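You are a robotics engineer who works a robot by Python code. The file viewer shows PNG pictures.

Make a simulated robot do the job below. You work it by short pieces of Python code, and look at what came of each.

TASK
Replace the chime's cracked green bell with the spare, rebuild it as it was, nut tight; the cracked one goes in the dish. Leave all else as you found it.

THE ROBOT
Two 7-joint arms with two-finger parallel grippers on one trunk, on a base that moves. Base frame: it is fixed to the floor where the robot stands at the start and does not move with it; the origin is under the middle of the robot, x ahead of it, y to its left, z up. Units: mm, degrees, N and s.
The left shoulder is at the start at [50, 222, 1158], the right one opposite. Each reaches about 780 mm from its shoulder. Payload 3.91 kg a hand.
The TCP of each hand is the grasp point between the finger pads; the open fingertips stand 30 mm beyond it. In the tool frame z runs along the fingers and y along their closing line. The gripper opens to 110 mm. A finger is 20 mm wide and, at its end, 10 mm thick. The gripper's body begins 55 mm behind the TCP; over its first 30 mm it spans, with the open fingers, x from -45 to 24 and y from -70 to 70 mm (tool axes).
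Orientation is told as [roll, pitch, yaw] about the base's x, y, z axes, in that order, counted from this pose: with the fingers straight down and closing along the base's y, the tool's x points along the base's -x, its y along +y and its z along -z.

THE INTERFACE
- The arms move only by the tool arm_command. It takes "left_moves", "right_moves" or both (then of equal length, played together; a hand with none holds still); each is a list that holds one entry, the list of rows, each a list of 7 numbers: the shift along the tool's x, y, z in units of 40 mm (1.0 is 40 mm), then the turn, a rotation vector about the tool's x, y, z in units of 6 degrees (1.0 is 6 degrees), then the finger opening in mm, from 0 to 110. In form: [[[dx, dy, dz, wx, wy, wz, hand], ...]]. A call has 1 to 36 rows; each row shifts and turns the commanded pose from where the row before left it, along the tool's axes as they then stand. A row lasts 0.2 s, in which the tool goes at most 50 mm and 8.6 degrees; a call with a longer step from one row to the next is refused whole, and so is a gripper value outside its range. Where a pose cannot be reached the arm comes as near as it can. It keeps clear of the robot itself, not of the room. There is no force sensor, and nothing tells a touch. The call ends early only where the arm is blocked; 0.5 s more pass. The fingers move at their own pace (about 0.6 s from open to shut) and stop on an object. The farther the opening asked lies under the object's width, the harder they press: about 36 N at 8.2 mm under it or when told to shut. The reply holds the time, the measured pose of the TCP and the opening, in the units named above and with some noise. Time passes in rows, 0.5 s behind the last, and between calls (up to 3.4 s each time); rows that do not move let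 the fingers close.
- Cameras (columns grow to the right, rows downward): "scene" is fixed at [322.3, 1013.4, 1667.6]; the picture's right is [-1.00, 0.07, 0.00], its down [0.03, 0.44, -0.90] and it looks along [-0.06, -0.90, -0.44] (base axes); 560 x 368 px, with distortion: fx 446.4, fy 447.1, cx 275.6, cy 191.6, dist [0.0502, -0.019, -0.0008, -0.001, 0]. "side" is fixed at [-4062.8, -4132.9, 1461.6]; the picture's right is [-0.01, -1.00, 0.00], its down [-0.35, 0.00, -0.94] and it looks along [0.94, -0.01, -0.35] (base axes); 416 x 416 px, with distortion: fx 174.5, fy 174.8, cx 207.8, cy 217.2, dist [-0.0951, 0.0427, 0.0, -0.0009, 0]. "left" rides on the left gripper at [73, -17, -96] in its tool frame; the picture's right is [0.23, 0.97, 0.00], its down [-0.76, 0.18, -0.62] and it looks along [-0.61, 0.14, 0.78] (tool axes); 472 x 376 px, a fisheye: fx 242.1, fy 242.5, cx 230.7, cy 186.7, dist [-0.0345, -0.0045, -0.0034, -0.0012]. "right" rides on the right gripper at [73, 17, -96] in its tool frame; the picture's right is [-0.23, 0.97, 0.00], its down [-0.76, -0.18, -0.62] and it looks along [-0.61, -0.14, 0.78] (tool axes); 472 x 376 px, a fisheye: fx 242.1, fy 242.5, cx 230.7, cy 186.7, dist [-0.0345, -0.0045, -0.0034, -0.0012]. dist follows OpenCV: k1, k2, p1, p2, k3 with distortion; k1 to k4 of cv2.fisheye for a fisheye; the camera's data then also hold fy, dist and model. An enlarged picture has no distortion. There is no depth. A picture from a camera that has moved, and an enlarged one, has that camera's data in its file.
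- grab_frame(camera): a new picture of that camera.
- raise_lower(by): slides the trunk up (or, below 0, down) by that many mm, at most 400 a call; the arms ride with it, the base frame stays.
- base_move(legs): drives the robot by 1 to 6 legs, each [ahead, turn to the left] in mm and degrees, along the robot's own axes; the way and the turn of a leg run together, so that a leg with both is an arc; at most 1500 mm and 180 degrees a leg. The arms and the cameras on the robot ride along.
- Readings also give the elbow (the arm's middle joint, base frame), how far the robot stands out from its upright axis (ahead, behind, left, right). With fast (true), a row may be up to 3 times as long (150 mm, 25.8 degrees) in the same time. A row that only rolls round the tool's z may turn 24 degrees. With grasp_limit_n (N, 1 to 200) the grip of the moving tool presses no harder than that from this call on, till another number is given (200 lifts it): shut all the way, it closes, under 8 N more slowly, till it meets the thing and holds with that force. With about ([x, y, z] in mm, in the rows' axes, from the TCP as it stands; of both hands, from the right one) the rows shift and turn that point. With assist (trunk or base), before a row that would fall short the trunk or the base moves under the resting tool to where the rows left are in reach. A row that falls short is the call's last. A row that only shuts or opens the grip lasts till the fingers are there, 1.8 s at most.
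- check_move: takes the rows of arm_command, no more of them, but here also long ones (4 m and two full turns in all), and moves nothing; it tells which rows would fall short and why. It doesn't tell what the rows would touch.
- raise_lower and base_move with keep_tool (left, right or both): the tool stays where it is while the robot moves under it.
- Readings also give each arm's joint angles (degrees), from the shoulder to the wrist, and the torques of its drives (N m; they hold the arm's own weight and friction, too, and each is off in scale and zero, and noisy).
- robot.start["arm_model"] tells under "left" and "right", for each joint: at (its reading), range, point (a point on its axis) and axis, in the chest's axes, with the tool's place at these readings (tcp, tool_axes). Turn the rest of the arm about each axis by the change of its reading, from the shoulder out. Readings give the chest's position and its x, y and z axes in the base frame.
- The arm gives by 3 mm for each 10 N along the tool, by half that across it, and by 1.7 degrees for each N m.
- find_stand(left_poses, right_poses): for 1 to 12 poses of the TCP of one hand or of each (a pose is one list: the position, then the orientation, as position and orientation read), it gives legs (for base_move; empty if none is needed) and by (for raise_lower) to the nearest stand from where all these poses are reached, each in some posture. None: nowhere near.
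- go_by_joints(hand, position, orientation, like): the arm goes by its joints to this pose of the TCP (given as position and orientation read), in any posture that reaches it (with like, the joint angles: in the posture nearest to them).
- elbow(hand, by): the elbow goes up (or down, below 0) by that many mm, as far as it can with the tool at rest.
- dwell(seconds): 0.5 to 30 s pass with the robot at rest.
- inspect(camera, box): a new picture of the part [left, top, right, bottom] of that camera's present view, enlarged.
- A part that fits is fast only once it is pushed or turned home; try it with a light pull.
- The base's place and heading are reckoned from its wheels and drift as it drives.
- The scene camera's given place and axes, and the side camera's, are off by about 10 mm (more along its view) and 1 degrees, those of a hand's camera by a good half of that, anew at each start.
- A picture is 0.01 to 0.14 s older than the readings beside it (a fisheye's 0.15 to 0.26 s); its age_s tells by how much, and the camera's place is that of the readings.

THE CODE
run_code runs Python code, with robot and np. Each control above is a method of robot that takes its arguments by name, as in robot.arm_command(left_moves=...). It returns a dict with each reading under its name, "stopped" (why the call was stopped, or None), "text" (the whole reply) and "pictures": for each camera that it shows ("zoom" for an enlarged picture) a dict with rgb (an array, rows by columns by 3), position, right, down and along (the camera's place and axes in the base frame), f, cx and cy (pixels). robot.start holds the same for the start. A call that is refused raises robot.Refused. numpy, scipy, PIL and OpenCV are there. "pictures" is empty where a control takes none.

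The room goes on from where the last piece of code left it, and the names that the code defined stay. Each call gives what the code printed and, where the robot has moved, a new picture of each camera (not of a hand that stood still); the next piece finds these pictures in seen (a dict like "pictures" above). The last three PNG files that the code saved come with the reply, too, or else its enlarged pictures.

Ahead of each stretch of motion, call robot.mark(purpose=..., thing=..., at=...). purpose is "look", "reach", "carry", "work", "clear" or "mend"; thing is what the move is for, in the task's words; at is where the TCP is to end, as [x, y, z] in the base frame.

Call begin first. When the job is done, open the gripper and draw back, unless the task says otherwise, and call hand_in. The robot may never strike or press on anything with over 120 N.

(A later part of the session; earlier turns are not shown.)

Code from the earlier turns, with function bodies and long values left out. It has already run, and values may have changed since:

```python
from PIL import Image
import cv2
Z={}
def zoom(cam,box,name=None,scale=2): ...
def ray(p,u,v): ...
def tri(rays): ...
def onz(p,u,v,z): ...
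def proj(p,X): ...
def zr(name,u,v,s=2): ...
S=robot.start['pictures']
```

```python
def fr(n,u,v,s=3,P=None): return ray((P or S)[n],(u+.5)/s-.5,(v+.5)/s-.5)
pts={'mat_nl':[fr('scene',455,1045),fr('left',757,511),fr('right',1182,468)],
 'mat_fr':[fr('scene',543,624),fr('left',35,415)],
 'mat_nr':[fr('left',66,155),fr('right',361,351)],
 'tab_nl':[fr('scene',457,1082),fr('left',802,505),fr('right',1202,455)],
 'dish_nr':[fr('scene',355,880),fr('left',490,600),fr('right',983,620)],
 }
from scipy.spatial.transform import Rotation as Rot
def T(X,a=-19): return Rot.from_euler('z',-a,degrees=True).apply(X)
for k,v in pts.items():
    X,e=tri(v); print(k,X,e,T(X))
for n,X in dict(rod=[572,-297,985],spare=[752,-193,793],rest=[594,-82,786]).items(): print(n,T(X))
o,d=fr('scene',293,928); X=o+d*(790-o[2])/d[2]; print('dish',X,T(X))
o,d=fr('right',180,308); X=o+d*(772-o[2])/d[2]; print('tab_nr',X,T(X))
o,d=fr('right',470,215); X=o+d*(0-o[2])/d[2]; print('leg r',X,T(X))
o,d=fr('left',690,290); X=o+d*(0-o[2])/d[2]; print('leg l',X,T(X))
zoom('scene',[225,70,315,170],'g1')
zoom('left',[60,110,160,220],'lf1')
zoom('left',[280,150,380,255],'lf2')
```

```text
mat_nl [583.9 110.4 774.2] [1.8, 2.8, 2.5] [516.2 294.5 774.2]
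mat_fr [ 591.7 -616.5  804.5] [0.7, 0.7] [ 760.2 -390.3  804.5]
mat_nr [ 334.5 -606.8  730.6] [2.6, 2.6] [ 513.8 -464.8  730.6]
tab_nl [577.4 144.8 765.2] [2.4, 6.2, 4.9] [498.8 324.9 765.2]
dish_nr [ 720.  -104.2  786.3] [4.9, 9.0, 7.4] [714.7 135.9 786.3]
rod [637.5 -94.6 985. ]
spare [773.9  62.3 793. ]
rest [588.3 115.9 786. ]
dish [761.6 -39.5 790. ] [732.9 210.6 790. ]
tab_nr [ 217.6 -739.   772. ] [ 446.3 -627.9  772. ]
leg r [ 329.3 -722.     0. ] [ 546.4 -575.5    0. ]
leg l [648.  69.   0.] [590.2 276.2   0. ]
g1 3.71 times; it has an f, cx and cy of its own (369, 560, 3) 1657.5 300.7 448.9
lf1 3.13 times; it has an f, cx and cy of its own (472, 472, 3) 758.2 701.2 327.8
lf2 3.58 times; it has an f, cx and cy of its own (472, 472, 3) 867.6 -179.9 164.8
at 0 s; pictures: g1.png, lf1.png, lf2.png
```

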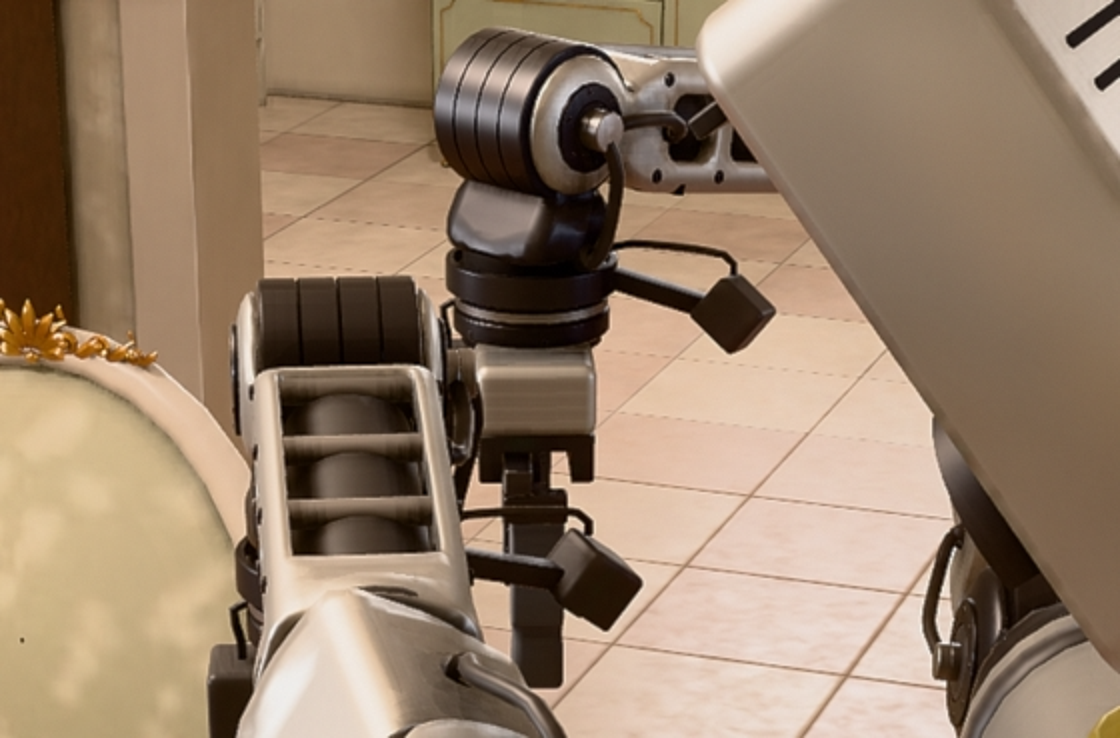

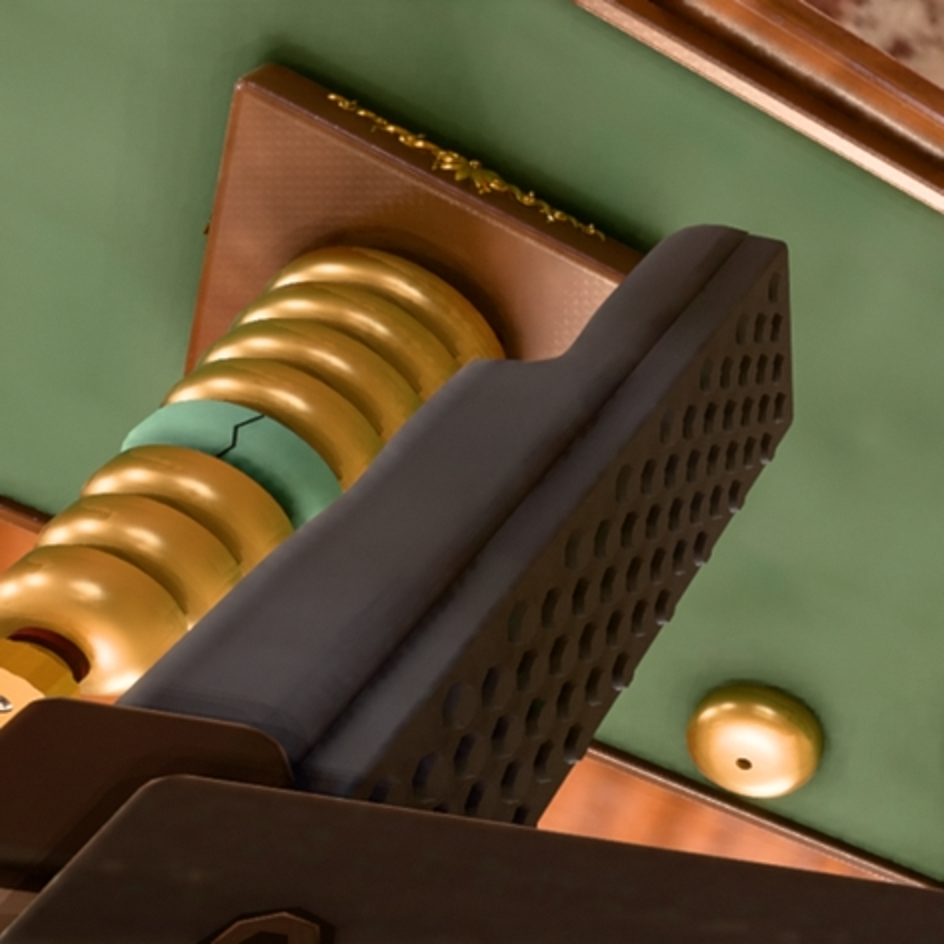

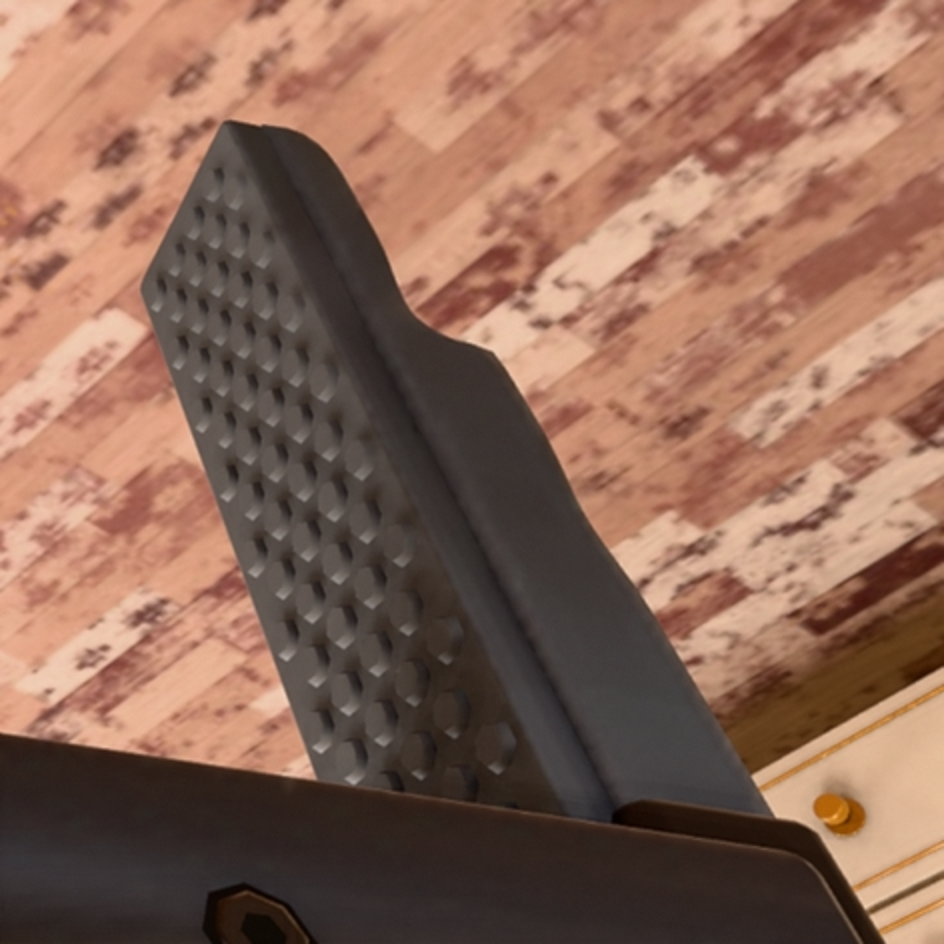

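```python
np.set_printoptions(precision=2,suppress=True)
for i in range(6):
    r=robot.grab_frame(camera='left'); p=r['pictures']['left']
    print(r.get('left_position'),r.get('left_orientation'),p['position'],p['along']*100,r.get('time_s'))
print(r.keys()); print(r['text'])
zoom('right',[70,155,170,265],'rf1')
zoom('right',[300,115,400,225],'rf2')
```

```text
None None [ 269.4  -13.5 1260. ] [ 60.69  14.16 -78.21] None
None None [ 269.4  -13.5 1260. ] [ 60.69  14.16 -78.21] None
None None [ 269.4  -13.5 1260. ] [ 60.69  14.16 -78.21] None
None None [ 269.4  -13.5 1260. ] [ 60.69  14.16 -78.21] None
None None [ 269.4  -13.5 1260. ] [ 60.69  14.16 -78.21] None
None None [ 269.4  -13.5 1260. ] [ 60.69  14.16 -78.21] None
dict_keys(['stopped', 'text', 'taken', 'pictures'])
taken
rf1 3.32 times; it has an f, cx and cy of its own (472, 472, 3) 802.6 678.4 134.6
rf2 3.19 times; it has an f, cx and cy of its own (472, 472, 3) 773.0 -228.8 307.4
at 0 s; pictures: rf1.png, rf2.png
```

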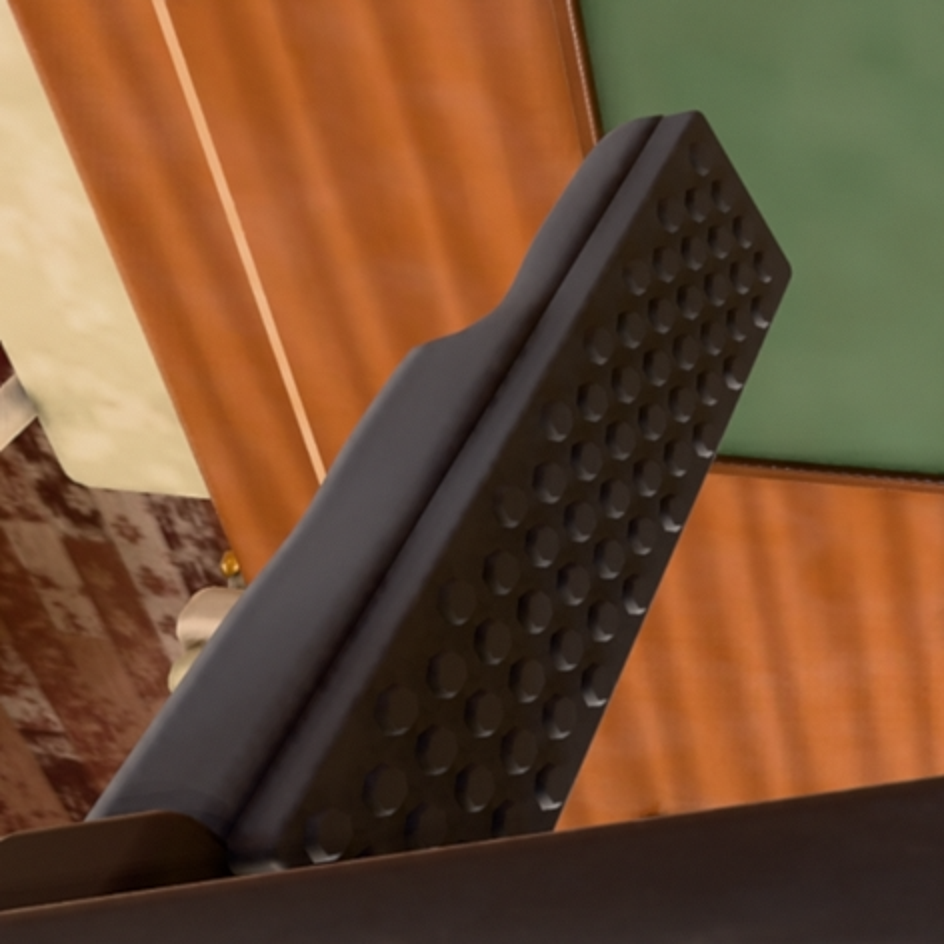

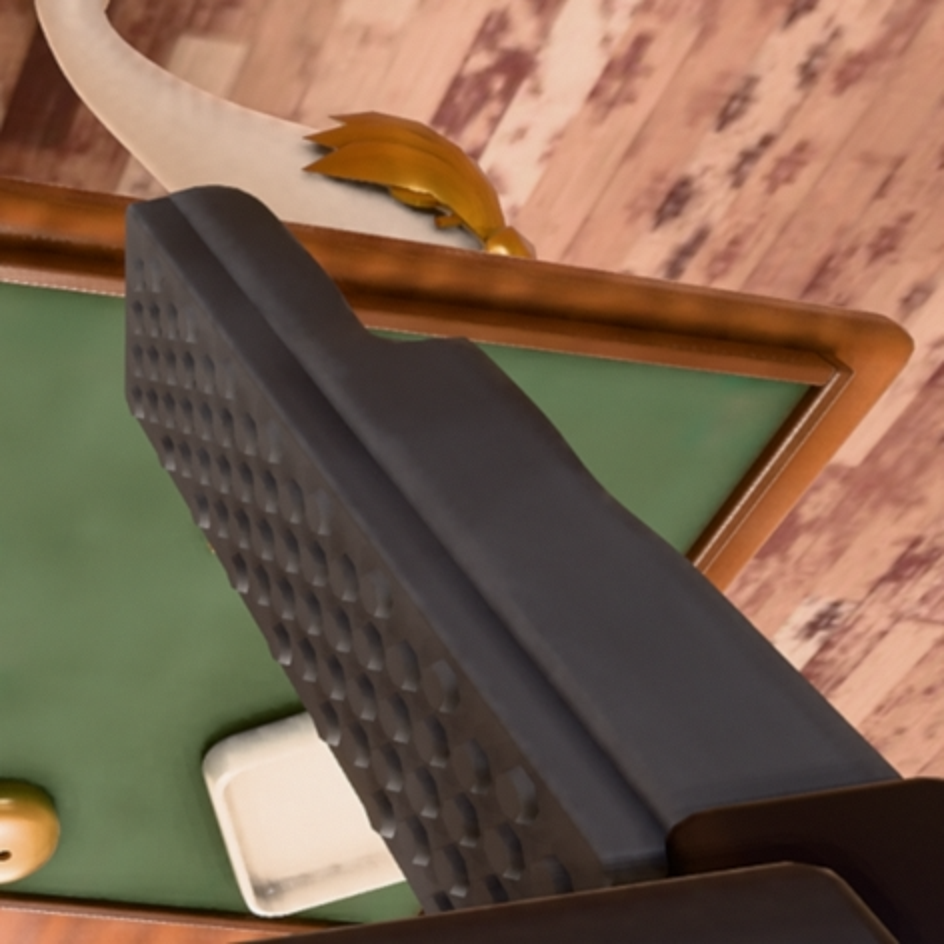

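```python
from scipy.optimize import least_squares
def Rtool(o): return Rot.from_euler('xyz',o,degrees=True).as_matrix()@np.diag([-1.,1,-1])
def ori(R): return Rot.from_matrix(R@np.diag([-1.,1,-1])).as_euler('xyz',degrees=True)
def camR(p):
    M=np.stack([p['right'],p['down'],p['along']],1); U,_,V=np.linalg.svd(M); return U@V
for h in ('left','right'):
    m=robot.start['arm_model'][h]; Rt=np.array(m['tool_axes']).T
    t=np.array(m['tcp'])+robot.start['chest position']
    print(h,Rt.T@(S[h]['position']-t)); print(np.round((Rt.T@camR(S[h])).T,4).tolist())
def nomcam(h):
    s=-1 if h=='left' else 1
    c=np.array([73.,17*s,-96]); a=-c/np.linalg.norm(c)
    a=np.array([-0.6074,-0.1417*s,0.7817]);a/=np.linalg.norm(a)
    r=np.cross([0,0,1.],a); r/=np.linalg.norm(r); 
    if r[1]<0:r=-r
    return c,np.stack([r,np.cross(a,r),a],1)
for h in ('left','right'): print(np.round(nomcam(h)[1].T,4).tolist())
def cdir(p,u,v,s):
    o,d=ray(p,(u+.5)/s-.5,(v+.5)/s-.5); return camR(p).T@d
FING={'left':[('lf1',788,242,(10,-55,30)),('lf1',793,420,(-10,-55,30)),('lf1',538,826,(-10,-55,None)),('lf1',360,790,(10,-55,None)),
 ('lf2',226,120,(10,55,30)),('lf2',141,287,(-10,55,30)),('lf2',316,778,(-10,55,None)),('lf2',560,812,(10,55,None))],
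 'right':[('rf1',697,110,(10,-55,30)),('rf1',793,272,(-10,-55,30)),('rf1',554,830,(-10,-55,None)),('rf1',270,850,(10,-55,None)),
 ('rf2',126,205,(10,55,30)),('rf2',125,395,(-10,55,30)),('rf2',425,912,(-10,55,None)),('rf2',603,868,(10,55,None))]}
FD={h:[(cdir(Z[n],u,v,2),X) for n,u,v,X in L] for h,L in FING.items()}
def fing_res(h,x,w=10,zt=30,hy=55):
    c,Rc=nomcam(h); Rc2=Rc@Rot.from_rotvec(np.radians(x[3:6])).as_matrix(); c2=c+Rc@x[:3]
    out=[]
    for d,X in FD[h]:
        d=Rc2@d; P=np.array([np.sign(X[0])*w,np.sign(X[1])*hy,zt])
        if X[2] is None:
            n=np.cross(d,[0,0,1.]);n/=np.linalg.norm(n); out.append(n@(P-c2))
        else: out+=list(np.cross(P-c2,d))
    return np.array(out)
for h in ('left','right'):
    print(h,'nominal',fing_res(h,np.zeros(6)))
    s=least_squares(lambda x:np.r_[fing_res(h,x)/0.3,x[:3]/4,x[3:]/0.6],np.zeros(6))
    print(s.x,fing_res(h,s.x))
```

```text
left [ 72.97 -16.27 -96.33]
[[0.2261, 0.9741, -0.0006], [-0.7622, 0.1765, -0.6228], [-0.6066, 0.1413, 0.7824]]
right [ 71.97  17.18 -94.83]
[[-0.2276, 0.9738, -0.0005], [-0.7609, -0.1782, -0.6239], [-0.6076, -0.1416, 0.7815]]
[[0.2272, 0.9739, -0.0], [-0.7612, 0.1776, -0.6237], [-0.6074, 0.1417, 0.7817]]
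[[-0.2272, 0.9739, -0.0], [-0.7612, -0.1776, -0.6237], [-0.6074, -0.1417, 0.7817]]
left nominal [ 1.65 -1.77  0.29  1.46 -0.16  0.91  1.58  0.72  4.88 -1.19  3.12  4.53
  0.25  2.84  4.92  5.79]
[ 5.44 -0.14 -5.76 -0.38 -0.46  0.11] [-0.02 -0.5  -0.17  0.01  0.37  0.13  0.27 -0.08  0.01 -0.38  0.2  -0.06
  0.43 -0.26 -0.31  0.28]
right nominal [ 4.93 -1.89  1.39  4.54 -1.7   2.02  2.61  1.83  1.48 -1.99  1.34  1.43
 -1.29  1.33  2.11  2.37]
[ 2.39 -3.45  3.59 -0.19  0.28  0.22] [ 0.1  -0.37 -0.17  0.    0.29  0.18  0.3  -0.16 -0.06 -0.56  0.14 -0.03
  0.56 -0.19 -0.28  0.18]
at 0 s; pictures: none, as the robot has not moved
```

```python
AM=robot.start['arm_model']
def fk(h,q,full=False):
    m=AM[h]; R=np.eye(3); t=np.zeros(3); P=[]
    for i in range(7):
        a=np.array(m['axis'][i]);a=a/np.linalg.norm(a); p=np.array(m['point'][i])
        P.append(R@p+t)
        Ri=Rot.from_rotvec(a*np.radians(q[i]-m['at'][i])).as_matrix()
        t=R@(p-Ri@p)+t; R=R@Ri
    X=R@np.array(m['tcp'])+t; Rt=R@np.array(m['tool_axes']).T
    return (X,Rt,P) if full else (X,Rt)
def ik(h,X,R,q0,w=0.02):
    rg=np.array(AM[h]['range']); q0=np.clip(q0,rg[:,0]+1,rg[:,1]-1)
    def f(q):
        x,r=fk(h,q); return np.r_[x-X,Rot.from_matrix(r@R.T).as_rotvec()*300,(q-q0)*w]
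    s=least_squares(f,q0,bounds=(rg[:,0],rg[:,1])); return s.x,np.linalg.norm(s.fun[:6])
def tiltR(az,th):
    # fingers point along azimuth az, th degrees off straight down; camera on top / on the far side
    a,t=np.radians([az,th]); u=np.array([np.cos(a),np.sin(a),0]); k=np.array([0,0,1.])
    z=np.sin(t)*u-np.cos(t)*k; x=np.cos(t)*u+np.sin(t)*k
    return np.stack([x,np.cross(z,x),z],1)
def stand(L,turn):
    t=np.radians(turn); r=L/t; return np.array([r*np.sin(t),r*(1-np.cos(t)),1158.5]),Rot.from_euler('z',turn,degrees=True).as_matrix()
for L,turn in [(160,-28),(140,-30),(170,-25)]:
    c,Rb=stand(L,turn); print(L,turn,c,Rb.T@(np.array([572,-297,985])-c))
    ql=np.array(robot.start['left_joint angles']); qr=np.array(robot.start['right_joint angles'])
    for n,X,az,th in [('nut',[572,-297,1000],-80,0),('nutup',[572,-297,1040],-80,0),('nutmat',[560,-150,810],-60,0),('green',[572,-297,900],-55,42),('greenup',[572,-297,1020],-55,42),('dish',[745,-30,810],-30,42),('spare',[740,-180,805],-45,42)]:
        ql,e=ik('left',Rb.T@(np.array(X)-c),Rb.T@tiltR(az,th),ql); print(' L',n,ql.round(),round(e,1),(Rb@fk('left',ql,True)[2][3]+c).round())
    for n,X,az,th in [('pre',[500,-320,930],20,80),('b3',[560,-300,910],20,80),('up',[560,-300,1010],20,80),('aside',[500,-430,1010],20,80)]:
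        qr,e=ik('right',Rb.T@(np.array(X)-c),Rb.T@tiltR(az,th),qr if n!='pre' else np.array([10,40,0,100,0,0,0.])); print(' R',n,qr.round(),round(e,1),(Rb@fk('right',qr,True)[2][3]+c).round())
```

```text
160 -28 [ 153.71  -38.32 1158.5 ] [ 490.77  -32.02 -173.5 ]
 L nut [ 106.    1. -109.   67.  -68.   80.   10.] 0.0 [ 551.  -12. 1233.]
 L nutup [ 109.    1. -106.   66.  -66.   84.    8.] 0.0 [ 546.  -10. 1251.]
 L nutmat [  92.   23. -123.   98.  -93.   58.   43.] 0.0 [ 597.   91. 1155.]
 L green [  86.   18. -108.  102. -142.   56.   79.] 0.0 [ 591.   66. 1131.]
 L greenup [  99.   21.  -99.  107. -123.   63.   70.] 0.0 [ 592.   78. 1198.]
 L dish [  73.   58. -108.  101. -157.   40.   81.] 0.0 [ 562.  270. 1100.]
 L spare [  76.   34. -111.   83. -145.   33.   69.] 0.0 [ 592.  153. 1090.]
 R pre [   1.   33.  -23.  120. -119.   28.  -28.] 0.0 [  42. -407.  905.]
 R b3 [  10.   23.  -28.  108. -123.   28.  -30.] 0.0 [ 101. -384.  888.]
 R up [  17.   20.  -23.  119. -133.   46.  -14.] 0.0 [ 138. -389.  894.]
 R aside [  10.   31.   -0.  115. -100.   52.  -37.] 0.0 [  78. -423.  910.]
140 -30 [ 133.69  -35.82 1158.5 ] [ 510.18   -7.03 -173.5 ]
 L nut [ 105.    4. -108.   65.  -69.   81.    7.] 0.0 [ 540.  -13. 1228.]
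 L nutup [ 108.    4. -106.   63.  -67.   85.    6.] 0.0 [ 535.  -11. 1246.]
 L nutmat [  91.   26. -122.   96.  -93.   58.   40.] 0.0 [ 584.   95. 1152.]
 L green [  85.   22. -106.  101. -141.   55.   76.] 0.0 [ 578.   71. 1128.]
 L greenup [  98.   24.  -98.  105. -123.   62.   67.] 0.0 [ 580.   82. 1193.]
 L dish [  72.   59. -107.   98. -154.   38.   78.] 0.0 [ 548.  265. 1100.]
 L spare [  76.   36. -109.   80. -142.   31.   65.] 0.0 [ 578.  150. 1089.]
 R pre [ 47.  53. -79. 115. -35. -12. -86.] 0.0 [  78. -521. 1027.]
 R b3 [ 50.  40. -81. 102. -35. -12. -87.] 0.0 [ 137. -500. 1006.]
 R up [ 74.  45. -94. 113. -13. -20. -90.] 0.0 [ 155. -531. 1095.]
 R aside [ 64.  66. -81. 109. -11.   6. -95.] 0.0 [  46. -545. 1100.]
170 -25 [ 164.66  -36.5  1158.5 ] [ 479.27  -63.94 -173.5 ]
 L nut [ 106.   -4. -108.   64.  -67.   80.    9.] 0.0 [ 547.  -12. 1232.]
 L nutup [ 109.   -4. -106.   63.  -65.   84.    8.] 0.0 [ 542.  -11. 1250.]
 L nutmat [  92.   18. -123.   96.  -92.   57.   44.] 0.0 [ 597.   90. 1157.]
 L green [  86.   13. -108.  100. -141.   56.   79.] 0.0 [ 590.   65. 1133.]
 L greenup [  99.   16.  -99.  105. -123.   63.   71.] 0.0 [ 592.   78. 1200.]
 L dish [  73.   53. -109.  100. -157.   41.   81.] 0.0 [ 565.  273. 1097.]
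 L spare [  76.   30. -111.   82. -145.   34.   69.] 0.0 [ 593.  155. 1087.]
 R pre [ 28.  62. -63. 124. -39. -13. -87.] 0.0 [  80. -524. 1027.]
 R b3 [ 38.  50. -72. 112. -34. -14. -92.] 0.0 [ 143. -511. 1002.]
 R up [  62.   57.  -84.  124.   -9.  -23. -100.] 0.0 [ 160. -543. 1078.]
 R aside [  42.   78.  -61.  118.    1.    6. -109.] 0.0 [  47. -545. 1108.]
at 0 s; pictures: none, as the robot has not moved
```

```python
robot.mark(purpose='reach',thing='nut',at=[445,-206,1164])
r=robot.base_move(legs=[[155,-29]])
print(r['text']); LAST=r
for c,p in r['pictures'].items(): print(c,p['position'])
```

```text
time_s: 2.1
left_position: [446.3, -206.3, 1162.9]
left_orientation: [0.0, 0.0, -29.7]
left_width: 110.1
left_joint angles: [117.8, 15.7, -83.2, 98.2, -61.1, 99.4, -93.4]
left_joint torques: [12.25, 1.2, 4.54, -2.71, 0.1, -0.01, 0.1]
left_elbow: [554.6, 55.7, 1296.6]
right_position: [232.4, -432.8, 1177.5]
right_orientation: [0.0, -0.1, -29.8]
right_width: 110.1
right_joint angles: [5.5, 117.6, 28.7, 123.3, -47.6, 99.8, -136.9]
right_joint torques: [3.31, 7.42, 4.13, -3.5, -0.11, 0.07, -0.13]
right_elbow: [-45.1, -480.7, 1304.2]
trunk travel left (down, up): [-400.0, 82.0]
robot x, y, heading: [152.0, -38.2, -30.2]
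stands out: [388.0, 293.0, 338.0, 556.0]
chest position: [149.1, -38.0, 1157.6]
chest axes: [[0.868, -0.4966, -0.0002], [0.4966, 0.868, 0.0002], [0.0001, -0.0003, 1.0]]
at 2 s; pictures: scene, right, left, side
```

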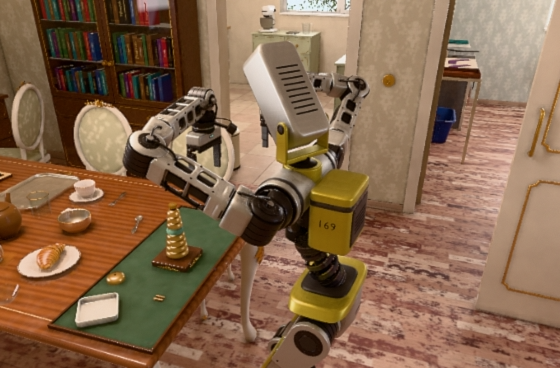

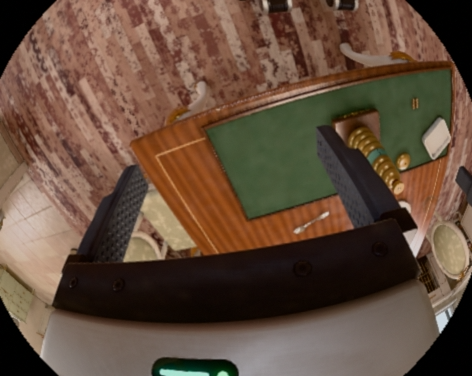

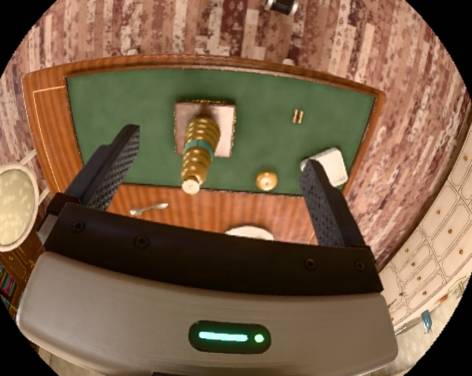

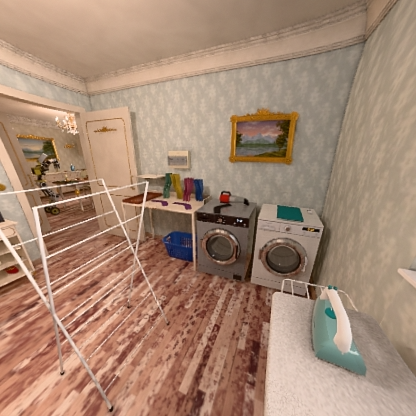

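```python
print({c:seen[c]['position'] for c in seen})
for h in ('left','right'):
    c,Rc=nomcam(h); p=seen[h]; Rt=camR(p)@Rc.T; print(h,p['position']-Rt@c,ori(Rt))
zoom('left',[160,95,250,200],'l4')
zoom('left',[245,100,345,200],'l5')
zoom('right',[345,90,455,200],'r4')
```

```text
{'scene': array([ 322.3, 1013.3, 1667.6]), 'right': array([ 178.9, -380.8, 1273.2]), 'left': array([ 373.6, -184.6, 1260. ]), 'side': array([-4062.7, -4132.9,  1461.6])}
left [ 445.41 -206.17 1164.02] [ -0.1   -0.04 -29.68]
right [ 233.77 -431.83 1177.18] [  0.05   0.   -29.88]
l4 4.15 times; it has an f, cx and cy of its own (472, 472, 3) 1004.1 353.7 415.2
l5 4.01 times; it has an f, cx and cy of its own (472, 472, 3) 970.3 -57.7 407.2
r4 1.72 times; it has an f, cx and cy of its own (472, 472, 3) 415.3 -214.6 365.7
at 2 s; pictures: l4.png, l5.png, r4.png
```

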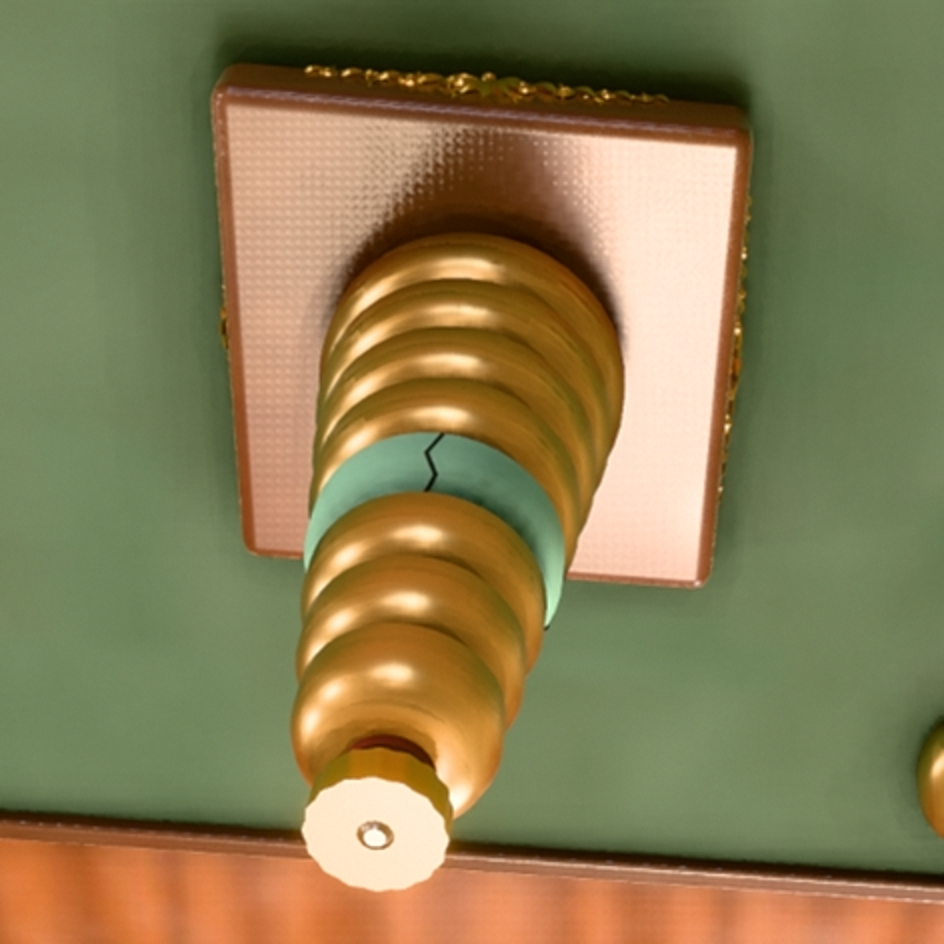

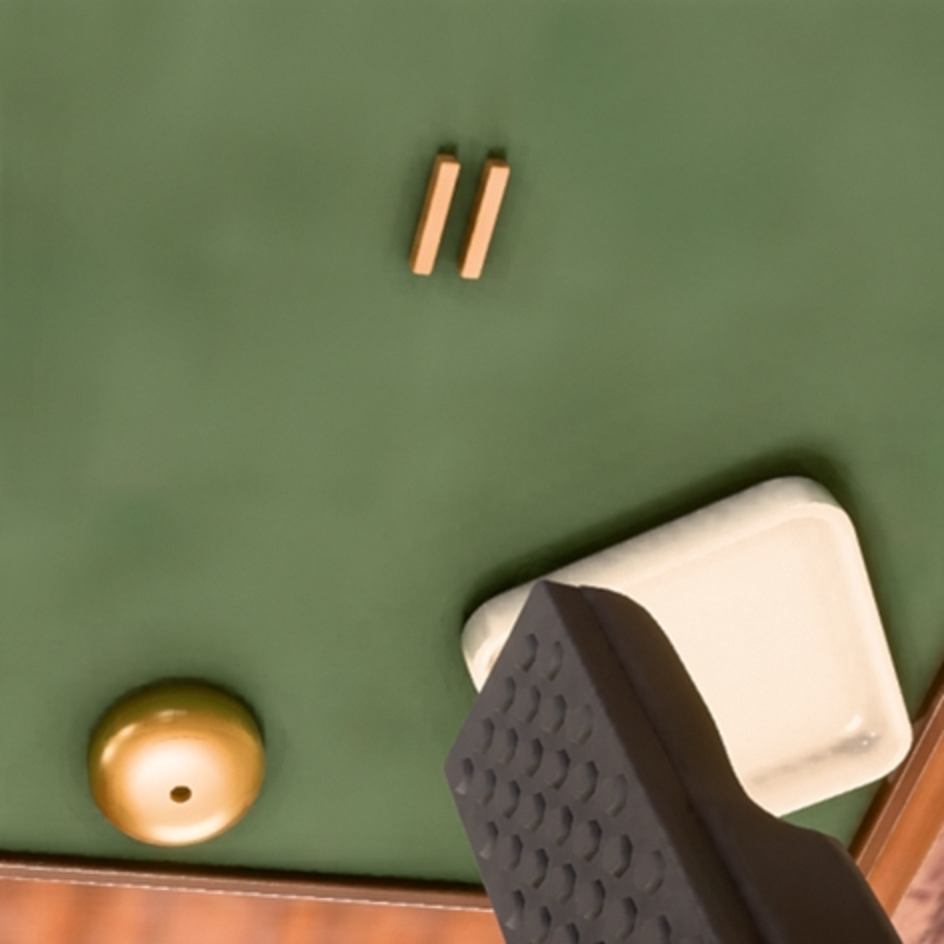

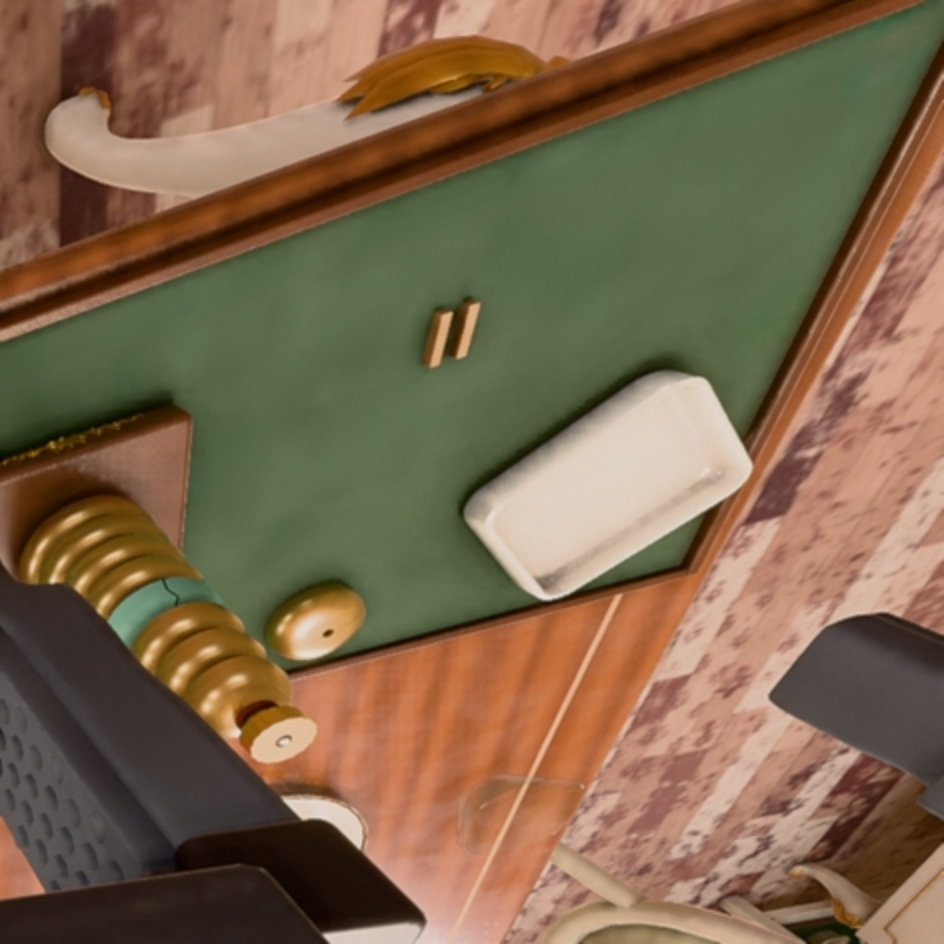

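```python
FR={}   # frame id -> (cam, pos, R, premove)
OBS=[]  # (frame, point, dir in camera axes, sigma rad)
def addobs(name,fid,cam,pts,pre=False,s=2,sig=1.2):
    p=Z[name]
    if fid not in FR: FR[fid]=(cam,np.array(p['position'],float),camR(p),pre)
    for k,(u,v) in pts.items():
        OBS.append((fid,k,cdir(p,u,v,s),np.hypot(sig/(p['f']*s),0.0003)))
addobs('s1','S','scene',dict(rod=(521,93)))
addobs('s2','S','scene',dict(spare=(466,182),b1f=(845,372),b1n=(920,388),b2f=(823,396),b2n=(901,412)),sig=2)
addobs('s3','S','scene',dict(cnl=(668,528),cfl=(188,428)),sig=4)
addobs('r1','R0','right',dict(rod=(521,755),k1=(477,115),k2=(493,152)),True,sig=2)
addobs('r2','R0','right',dict(spare=(247,593)),True)
addobs('r3','R0','right',dict(cnr=(200,237),cnl=(840,308),cfr=(112,730)),True,sig=3)
addobs('l1','L0','left',dict(rod=(433,739)),True)
addobs('lf1','L0','left',dict(k1=(237,425),k2=(234,444)),True,sig=2)
addobs('l2','L0','left',dict(spare=(200,632),b1f=(527,296),b1n=(568,222),b2f=(568,317),b2n=(608,246)),True,sig=1.5)
addobs('l4','L1','left',dict(rod=(375,834),k1=(427,452),k2=(436,475)))
addobs('l4','L1','left',dict(cnr=(228,105),cnl=(737,147),cfl=(697,580),cfr=(255,549)),sig=3)
addobs('l5','L1','left',dict(spare=(181,794),b1f=(421,273),b1n=(450,163),b2f=(470,277),b2n=(500,167)),sig=1.5)
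addobs('r4','R1','right',dict(rod=(284,742),spare=(328,633),b1f=(433,366),b1n=(446,312),b2f=(461,357),b2n=(475,304)),sig=1.5)
CAL={c:np.zeros(6) for c in ('scene','left','right')}; PT={}; FN={}
def rv(x): return Rot.from_rotvec(np.radians(x)).as_matrix()
EXTRA=[]
def BA(verbose=True):
    global CAL,PT,FN,PRE,COV
    fids=list(FR); pids=sorted({o[1] for o in OBS})
    X0=[PT[k] if k in PT else tri([(FR[f][1],FR[f][2]@d) for f,kk,d,_ in OBS if kk==k])[0] for k in pids]
    x0=np.r_[CAL['scene'],CAL['left'],CAL['right'],np.zeros(3),[10,30,55],np.zeros(6*len(fids)),np.ravel(X0)]
    def unpack(x):
        cal=dict(scene=x[:6],left=x[6:12],right=x[12:18]); pre=x[18:21]; g=x[21:24]
        fn={f:x[24+6*i:30+6*i] for i,f in enumerate(fids)}; n=24+6*len(fids)
        return cal,pre,g,fn,{k:x[n+3*i:n+3*i+3] for i,k in enumerate(pids)}
    def res(x,det=False):
        cal,pre,g,fn,P=unpack(x); C={}; out=[]
        for f in fids:
            cam,t,R,pm=FR[f]; t=t+R@cal[cam][:3]+fn[f][:3]; R=rv(fn[f][3:])@R@rv(cal[cam][3:])
            if pm: Rz=rv([0,0,pre[2]]); t=Rz@t+[pre[0],pre[1],0]; R=Rz@R
            C[f]=(t,R)
        for f,k,d,sg in OBS:
            t,R=C[f]; v=R.T@(P[k]-t); L=np.linalg.norm(v); e=np.cross(v/L,d); out+=list(e/sg)
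            if det: print(f,k,round(np.linalg.norm(e)*L,2),end='; ')
        for h in ('left','right'): out+=list(fing_res(h,cal[h],*g)/0.25)+list(cal[h][:3]/4)+list(cal[h][3:]/0.6)
        out+=list(cal['scene'][:3]/[10,10,15])+list(cal['scene'][3:]/1)+list(pre/[4,4,0.5])+list((g-[10,30,55])/[0.5,0.5,0.3])
        for f in fids: out+=list(fn[f][:3]/(0.8 if f!='S' else .01))+list(fn[f][3:]/(0.1 if f!='S' else .001))
        for e in EXTRA: out+=list(e(P))
        return np.array(out)
    s=least_squares(res,x0); cal,PRE,g,FN,P=unpack(s.x); CAL=cal; PT.update(P)
    sd=unpack(np.sqrt(np.diag(np.linalg.inv(s.jac.T@s.jac))))
    if verbose:
        res(s.x,True); print('\ncost',s.cost,'pre',PRE,'g',g)
        for c in cal: print(c,cal[c],'+-',sd[0][c])
        for k in pids: print(k,P[k],'+-',sd[4][k])
EXTRA.append(lambda P:np.array([P[a][2]-P[b][2] for a,b in [('b1f','b1n'),('b2f','b2n'),('b1f','b2f'),('cnl','cnr'),('cnl','cfl'),('cnl','cfr')]])/0.3)
EXTRA.append(lambda P:((P['cnl']+P['cnr']+P['cfl']+P['cfr'])/4-P['rod'])[:2]/0.7)
BA()
```

```text
S rod 0.06; S spare 0.32; S b1f 0.64; S b1n 0.64; S b2f 0.39; S b2n 0.21; S cnl 0.61; S cfl 0.72; R0 rod 0.07; R0 k1 0.02; R0 k2 0.03; R0 spare 0.21; R0 cnr 0.01; R0 cnl 0.11; R0 cfr 0.38; L0 rod 0.34; L0 k1 0.06; L0 k2 0.13; L0 spare 0.16; L0 b1f 0.31; L0 b1n 0.28; L0 b2f 0.19; L0 b2n 0.27; L1 rod 0.1; L1 k1 0.01; L1 k2 0.03; L1 cnr 0.25; L1 cnl 0.23; L1 cfl 0.19; L1 cfr 0.43; L1 spare 0.2; L1 b1f 0.26; L1 b1n 0.08; L1 b2f 0.17; L1 b2n 0.27; R1 rod 0.49; R1 spare 0.72; R1 b1f 0.59; R1 b1n 0.3; R1 b2f 0.47; R1 b2n 0.55; 
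cost 12.166265179798609 pre [-1.1  -0.85 -0.78] g [ 9.49 30.   55.01]
scene [-5.6   2.6  -2.3   0.11 -0.03 -0.45] +- [7.36 8.32 8.63 0.32 0.3  0.2 ]
left [ 5.52  0.68 -5.79 -0.06 -0.49  0.13] +- [0.42 0.51 0.9  0.15 0.15 0.09]
right [ 2.22 -2.85  3.56  0.06  0.34  0.17] +- [0.39 0.49 0.86 0.15 0.15 0.09]
b1f [ 612.99 -106.23  772.1 ] +- [2.13 1.41 2.96]
b1n [585.56 -95.62 772.08] +- [1.99 1.39 2.97]
b2f [617.88 -94.02 772.16] +- [2.15 1.44 2.96]
b2n [590.51 -83.71 772.23] +- [2.01 1.42 2.97]
cfl [ 652.26 -270.    785.72] +- [2.4  1.54 2.95]
cfr [ 607.64 -383.26  785.78] +- [2.23 1.71 2.95]
cnl [ 538.89 -224.97  785.74] +- [1.81 1.25 2.94]
cnr [ 494.25 -338.21  785.74] +- [1.7  1.42 2.95]
k1 [ 546.05 -295.18  888.73] +- [1.76 1.21 2.39]
k2 [ 549.3  -293.9   893.57] +- [1.77 1.2  2.36]
rod [ 572.59 -304.41  981.38] +- [1.78 1.18 1.87]
spare [ 757.76 -202.1   784.48] +- [3.01 1.56 3.19]
at 2 s; pictures: none, as the robot has not moved
```

```python
def cor(p,cam,fid=None):
    q=dict(p); R=camR(p); t=np.array(p['position'],float)+R@CAL[cam][:3]; R=R@rv(CAL[cam][3:])
    if fid in FN: t=t+FN[fid][:3]; R=rv(FN[fid][3:])@R
    q.update(position=t,right=R[:,0],down=R[:,1],along=R[:,2]); return q
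def circ(c,r,n=180):
    a=np.linspace(0,2*np.pi,n); return np.array(c)+np.stack([r*np.cos(a),r*np.sin(a),0*a],1)
def overlay(p,curves,name,s=2,marks=()):
    im=cv2.resize(p['rgb'],None,fx=s,fy=s,interpolation=cv2.INTER_CUBIC).copy()
    for C in curves:
        uv=(proj(p,C)+.5)*s-.5
        for u,v in uv[::2]: cv2.circle(im,(int(round(u)),int(round(v))),0,(0,255,255),-1)
    for X in marks:
        u,v=((proj(p,X)+.5)*s-.5)[0]; cv2.drawMarker(im,(int(round(u)),int(round(v))),(255,0,255),cv2.MARKER_CROSS,14,1)
    Image.fromarray(im).save(name+'.png')
def ringfit(p,axis,ul,ur,vb,s=2):
    # radius from the left/right extremes and height from the lowest point of the rim
    def f(x):
        uv=(proj(p,circ([axis[0],axis[1],x[1]],x[0],720))+.5)*s-.5
        return [uv[:,0].max()-uv[:,0].min()-(ur-ul),uv[:,1].max()-vb]
    return least_squares(f,[25,900.]).x
p=cor(Z['s1'],'scene'); ROD=PT['rod'].copy()
rings={}
for n,a in dict(nuttop=(461,582,121),nutbot=(463,585,156),collar=(492,564,166),wash=(486,570,186),b1=(441,631,292),b2=(438,650,380),b3=(436,668,466),green=(432,688,552),b5=(430,706,639),b6=(428,724,723)).items():
    rings[n]=ringfit(p,ROD,*a); print(n,rings[n]*[2,1])
overlay(p,[circ([ROD[0],ROD[1],z],r) for r,z in rings.values()],'o1')
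p3=cor(Z['s3'],'scene'); print('b8',ringfit(p3,ROD,386,720,390)*[2,1])
p2=cor(Z['s2'],'scene'); print('spare rim',ringfit(p2,PT['spare'],388,559,277)*[2,1])
zoom('scene',[163,200,185,222],'s5')
zoom('scene',[102,266,130,290],'s6')
```

```text
nuttop [ 26.25 981.33]
nutbot [ 26.54 972.68]
collar [ 15.69 967.26]
wash [ 18.33 962.93]
b1 [ 41.71 942.6 ]
b2 [ 46.84 921.61]
b3 [ 51.58 900.81]
green [ 57.27 880.09]
b5 [ 62.15 858.65]
b6 [ 67.06 837.8 ]
b8 [ 76.75 795.36]
spare rim [ 57.34 765.76]
s5 15.51 times; it has an f, cx and cy of its own (369, 560, 3) 6921.6 1849.8 -115.3
s6 15.45 times; it has an f, cx and cy of its own (369, 560, 3) 6897.8 2725.3 -1139.1
at 2 s; pictures: o1.png, s5.png, s6.png
```

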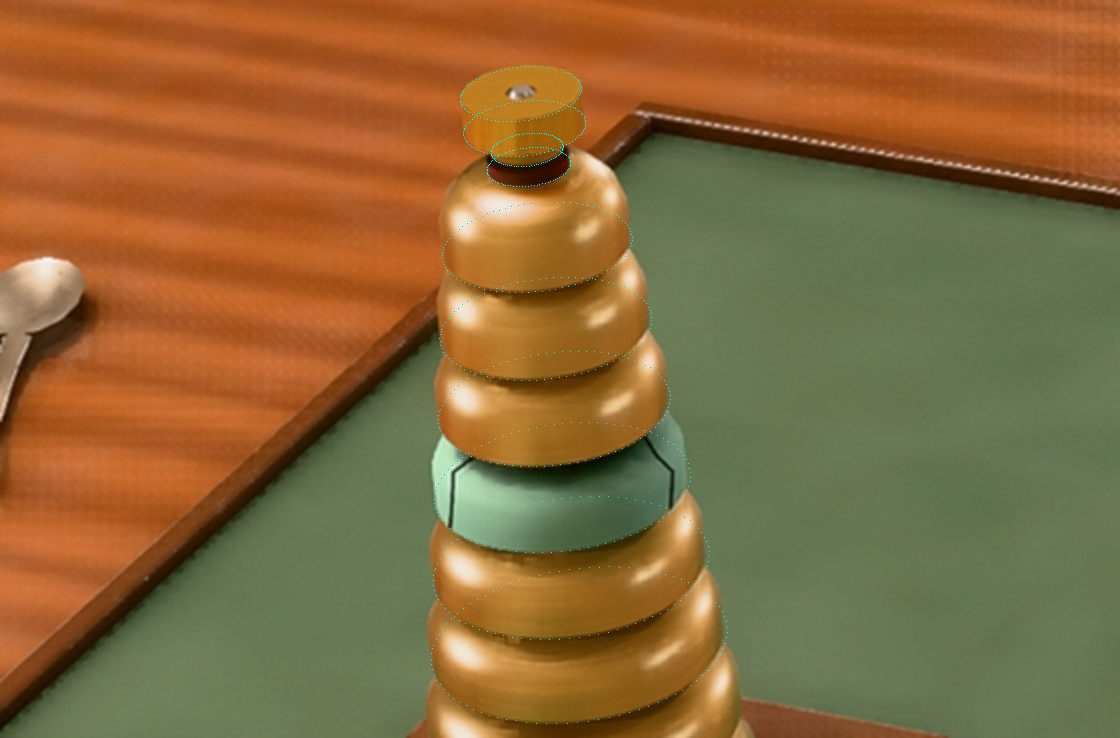

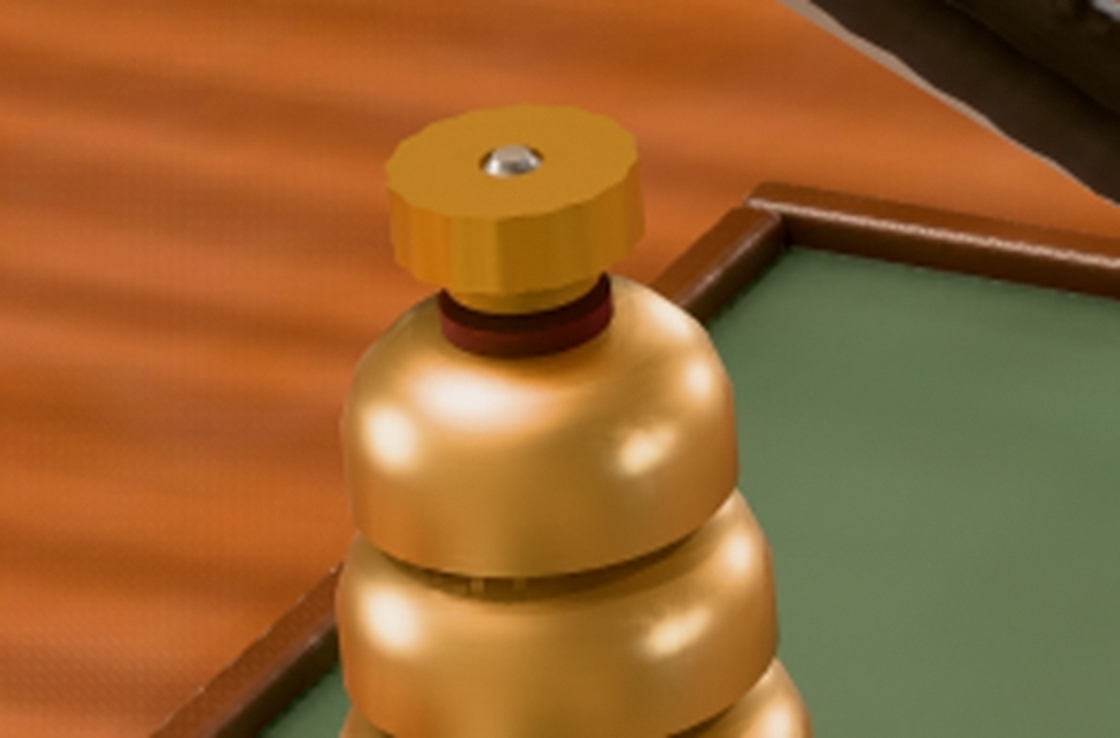

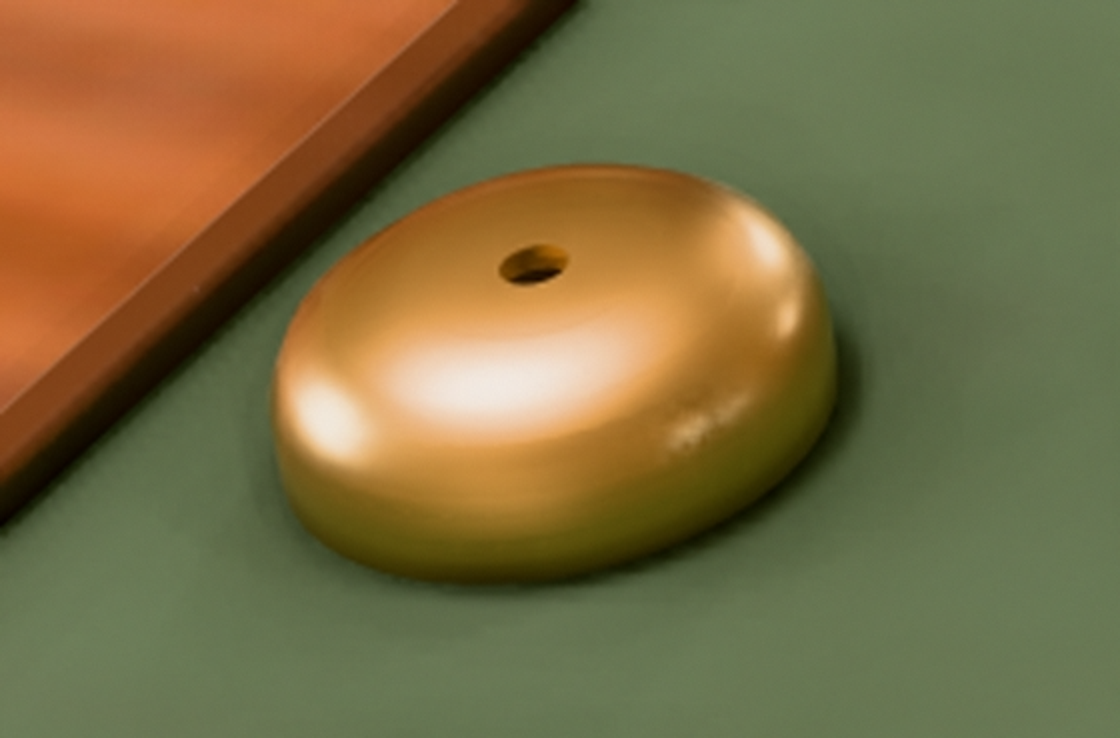

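```python
CMD={'left':dict(p=np.array([446.3,-205.9,1163.3]),az=150.3,th=0.,w=110.),'right':dict(p=np.array([233.2,-432.4,1177.3]),az=150.2,th=0.,w=110.)}
def ss(t): t=np.clip(t,0,1); return t*t*(3-2*t)
def trap(t,a=0.25):
    t=np.clip(t,0,1); v=1/(1-a)
    return np.where(t<a,v*t*t/(2*a),np.where(t>1-a,1-v*(1-t)**2/(2*a),v*(t-a/2)))
def seg(a,n,prof=trap,win={},**kw):
    # n poses from pose a to the changed pose; win gives time windows for xy, z, az, th, w
    b=dict(a); b.update(kw); out=[]
    for i in range(1,n+1):
        def s(k):
            t0,t1=win.get(k,(0,1)); return float(prof((i/n-t0)/(t1-t0)))
        d=np.array(b['p'],float)-a['p']
        out.append(dict(p=a['p']+d*[s('xy'),s('xy'),s('z')],az=a['az']+(b['az']-a['az'])*s('az'),th=a['th']+(b['th']-a['th'])*s('th'),w=a['w']+(b['w']-a['w'])*s('w')))
    return out
def rows(a,poses):
    out=[]
    for b in poses:
        Ra,Rb=tiltR(a['az'],a['th']),tiltR(b['az'],b['th'])
        out.append([float(x) for x in np.r_[Ra.T@(b['p']-a['p'])/40,np.degrees(Rot.from_matrix(Ra.T@Rb).as_rotvec())/6,b['w']]]); a=b
    return out
def mk(left=None,right=None):
    n=max(len(left or []),len(right or [])); kw={}
    for h,P in (('left',left),('right',right)):
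        if P: kw[h+'_moves']=[rows(CMD[h],P+[P[-1]]*(n-len(P)))]
    return kw
def chk(left=None,right=None):
    kw=mk(left,right)
    for k,v in kw.items():
        v=np.array(v[0]); print(k,len(v),'max step',np.linalg.norm(v[:,:3],axis=1).max()*40,np.linalg.norm(v[:,3:6],axis=1).max()*6)
    print(robot.check_move(**kw)['text'])
LOG=[]
def go(left=None,right=None,**opt):
    global LAST
    r=robot.arm_command(**mk(left,right),**opt); LAST=r
    for h,P in (('left',left),('right',right)):
        if P: CMD[h]=dict(P[-1])
    print('t',r['time_s'],'stopped',r['stopped'],'chest',r['chest position'])
    for h in ('left','right'):
        c=CMD[h]; Rm=Rtool(r[h+'_orientation']); e=np.degrees(Rot.from_matrix(Rm@tiltR(c['az'],c['th']).T).as_rotvec())
        print(h,'cmd',c['p'],round(c['az'],1),c['th'],'err',np.array(r[h+'_position'])-c['p'],e,'w',r[h+'_width'],'\n   q',r[h+'_joint angles'],'tq',r[h+'_joint torques'],'elb',r[h+'_elbow'])
    if r['stopped']: print(r['text'])
    LOG.append(({h:dict(CMD[h]) for h in CMD},{k:v for k,v in r.items() if k!='pictures'}))
    return r
def U(az): return np.array([np.cos(np.radians(az)),np.sin(np.radians(az)),0])
PL=seg(CMD['left'],24,p=[ROD[0],ROD[1],1032],az=118,w=50,win=dict(xy=(0,.8),z=(.1,1)))
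PR=seg(CMD['right'],24,p=np.array([ROD[0],ROD[1],935])-105*U(10),az=10,th=80,w=74,win=dict(az=(0,1),th=(0.05,1),xy=(0.05,1),z=(0.05,1)),prof=lambda t:trap(t,.15))
chk(PL,PR)
CH=np.array([149.4,-38,1158.]); RB=rv([0,0,-29.8])
def sim(h,P,q=None,every=3):
    q=np.array(LAST[h+'_joint angles']) if q is None else q
    for i,c in enumerate(P):
        q,e=ik(h,RB.T@(c['p']-CH),RB.T@tiltR(c['az'],c['th']),q)
        if i%every==every-1 or i==len(P)-1: J=fk(h,q,True)[2]; print(i,q.round(),round(e,1),'elb',(RB@J[3]+CH).round(),'wr',(RB@J[5]+CH).round())
    return q
sim('left',PL,every=8); sim('right',PR)
```

```text
left_moves 24 max step 13.762465513815918 1.7944444444444607
right_moves 24 max step 18.3482763787618 8.015709830932447
right hand would fall short: row 20, 21, 22, 23 (row 20: joint 1, 7 at its end (1 is at the shoulder); short by 20.0 mm and 8.0 degrees; another posture of the arm reaches the last pose; with assist the robot looks for a place from which the rows are in reach)
7 [ 113.   12.  -86.   86.  -68.  100. -112.] 0.0 elb [ 560.   32. 1274.] wr [ 495. -244. 1330.]
15 [ 104.    5.  -91.   67.  -77.   96. -141.] 0.0 elb [ 556.  -10. 1232.] wr [ 563. -297. 1265.]
23 [ 100.    4.  -93.   65.  -80.   92. -151.] 0.0 elb [ 558.  -16. 1209.] wr [ 573. -304. 1222.]
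2 [   4.  120.   27.  123.  -46.   98. -129.] 0.0 elb [ -38. -478. 1316.] wr [ 244. -434. 1361.]
5 [  -8.  128.   25.  119.  -38.   89. -114.] 0.0 elb [   6. -476. 1344.] wr [ 293. -451. 1324.]
8 [ -18.  131.   23.  116.  -29.   78. -102.] 0.0 elb [  42. -487. 1342.] wr [ 322. -477. 1273.]
11 [-26. 128.  21. 116. -21.  62. -92.] 0.0 elb [  55. -506. 1319.] wr [ 324. -495. 1214.]
14 [-35. 122.  20. 121. -15.  40. -88.] 0.0 elb [  53. -526. 1281.] wr [ 307. -489. 1149.]
17 [-57. 113.  34. 128.  -8.  11. -94.] 0.0 elb [  50. -547. 1213.] wr [ 286. -452. 1077.]
20 [ -66.  117.   32.  123.   75.   18. -172.] 72.3 elb [  73. -551. 1201.] wr [ 287. -460. 1030.]
23 [ -62.  147.   11.  114.  102.   53. -172.] 111.8 elb [ 204. -509. 1258.] wr [ 317. -461.  997.]
at 2 s; pictures: scene, side
```

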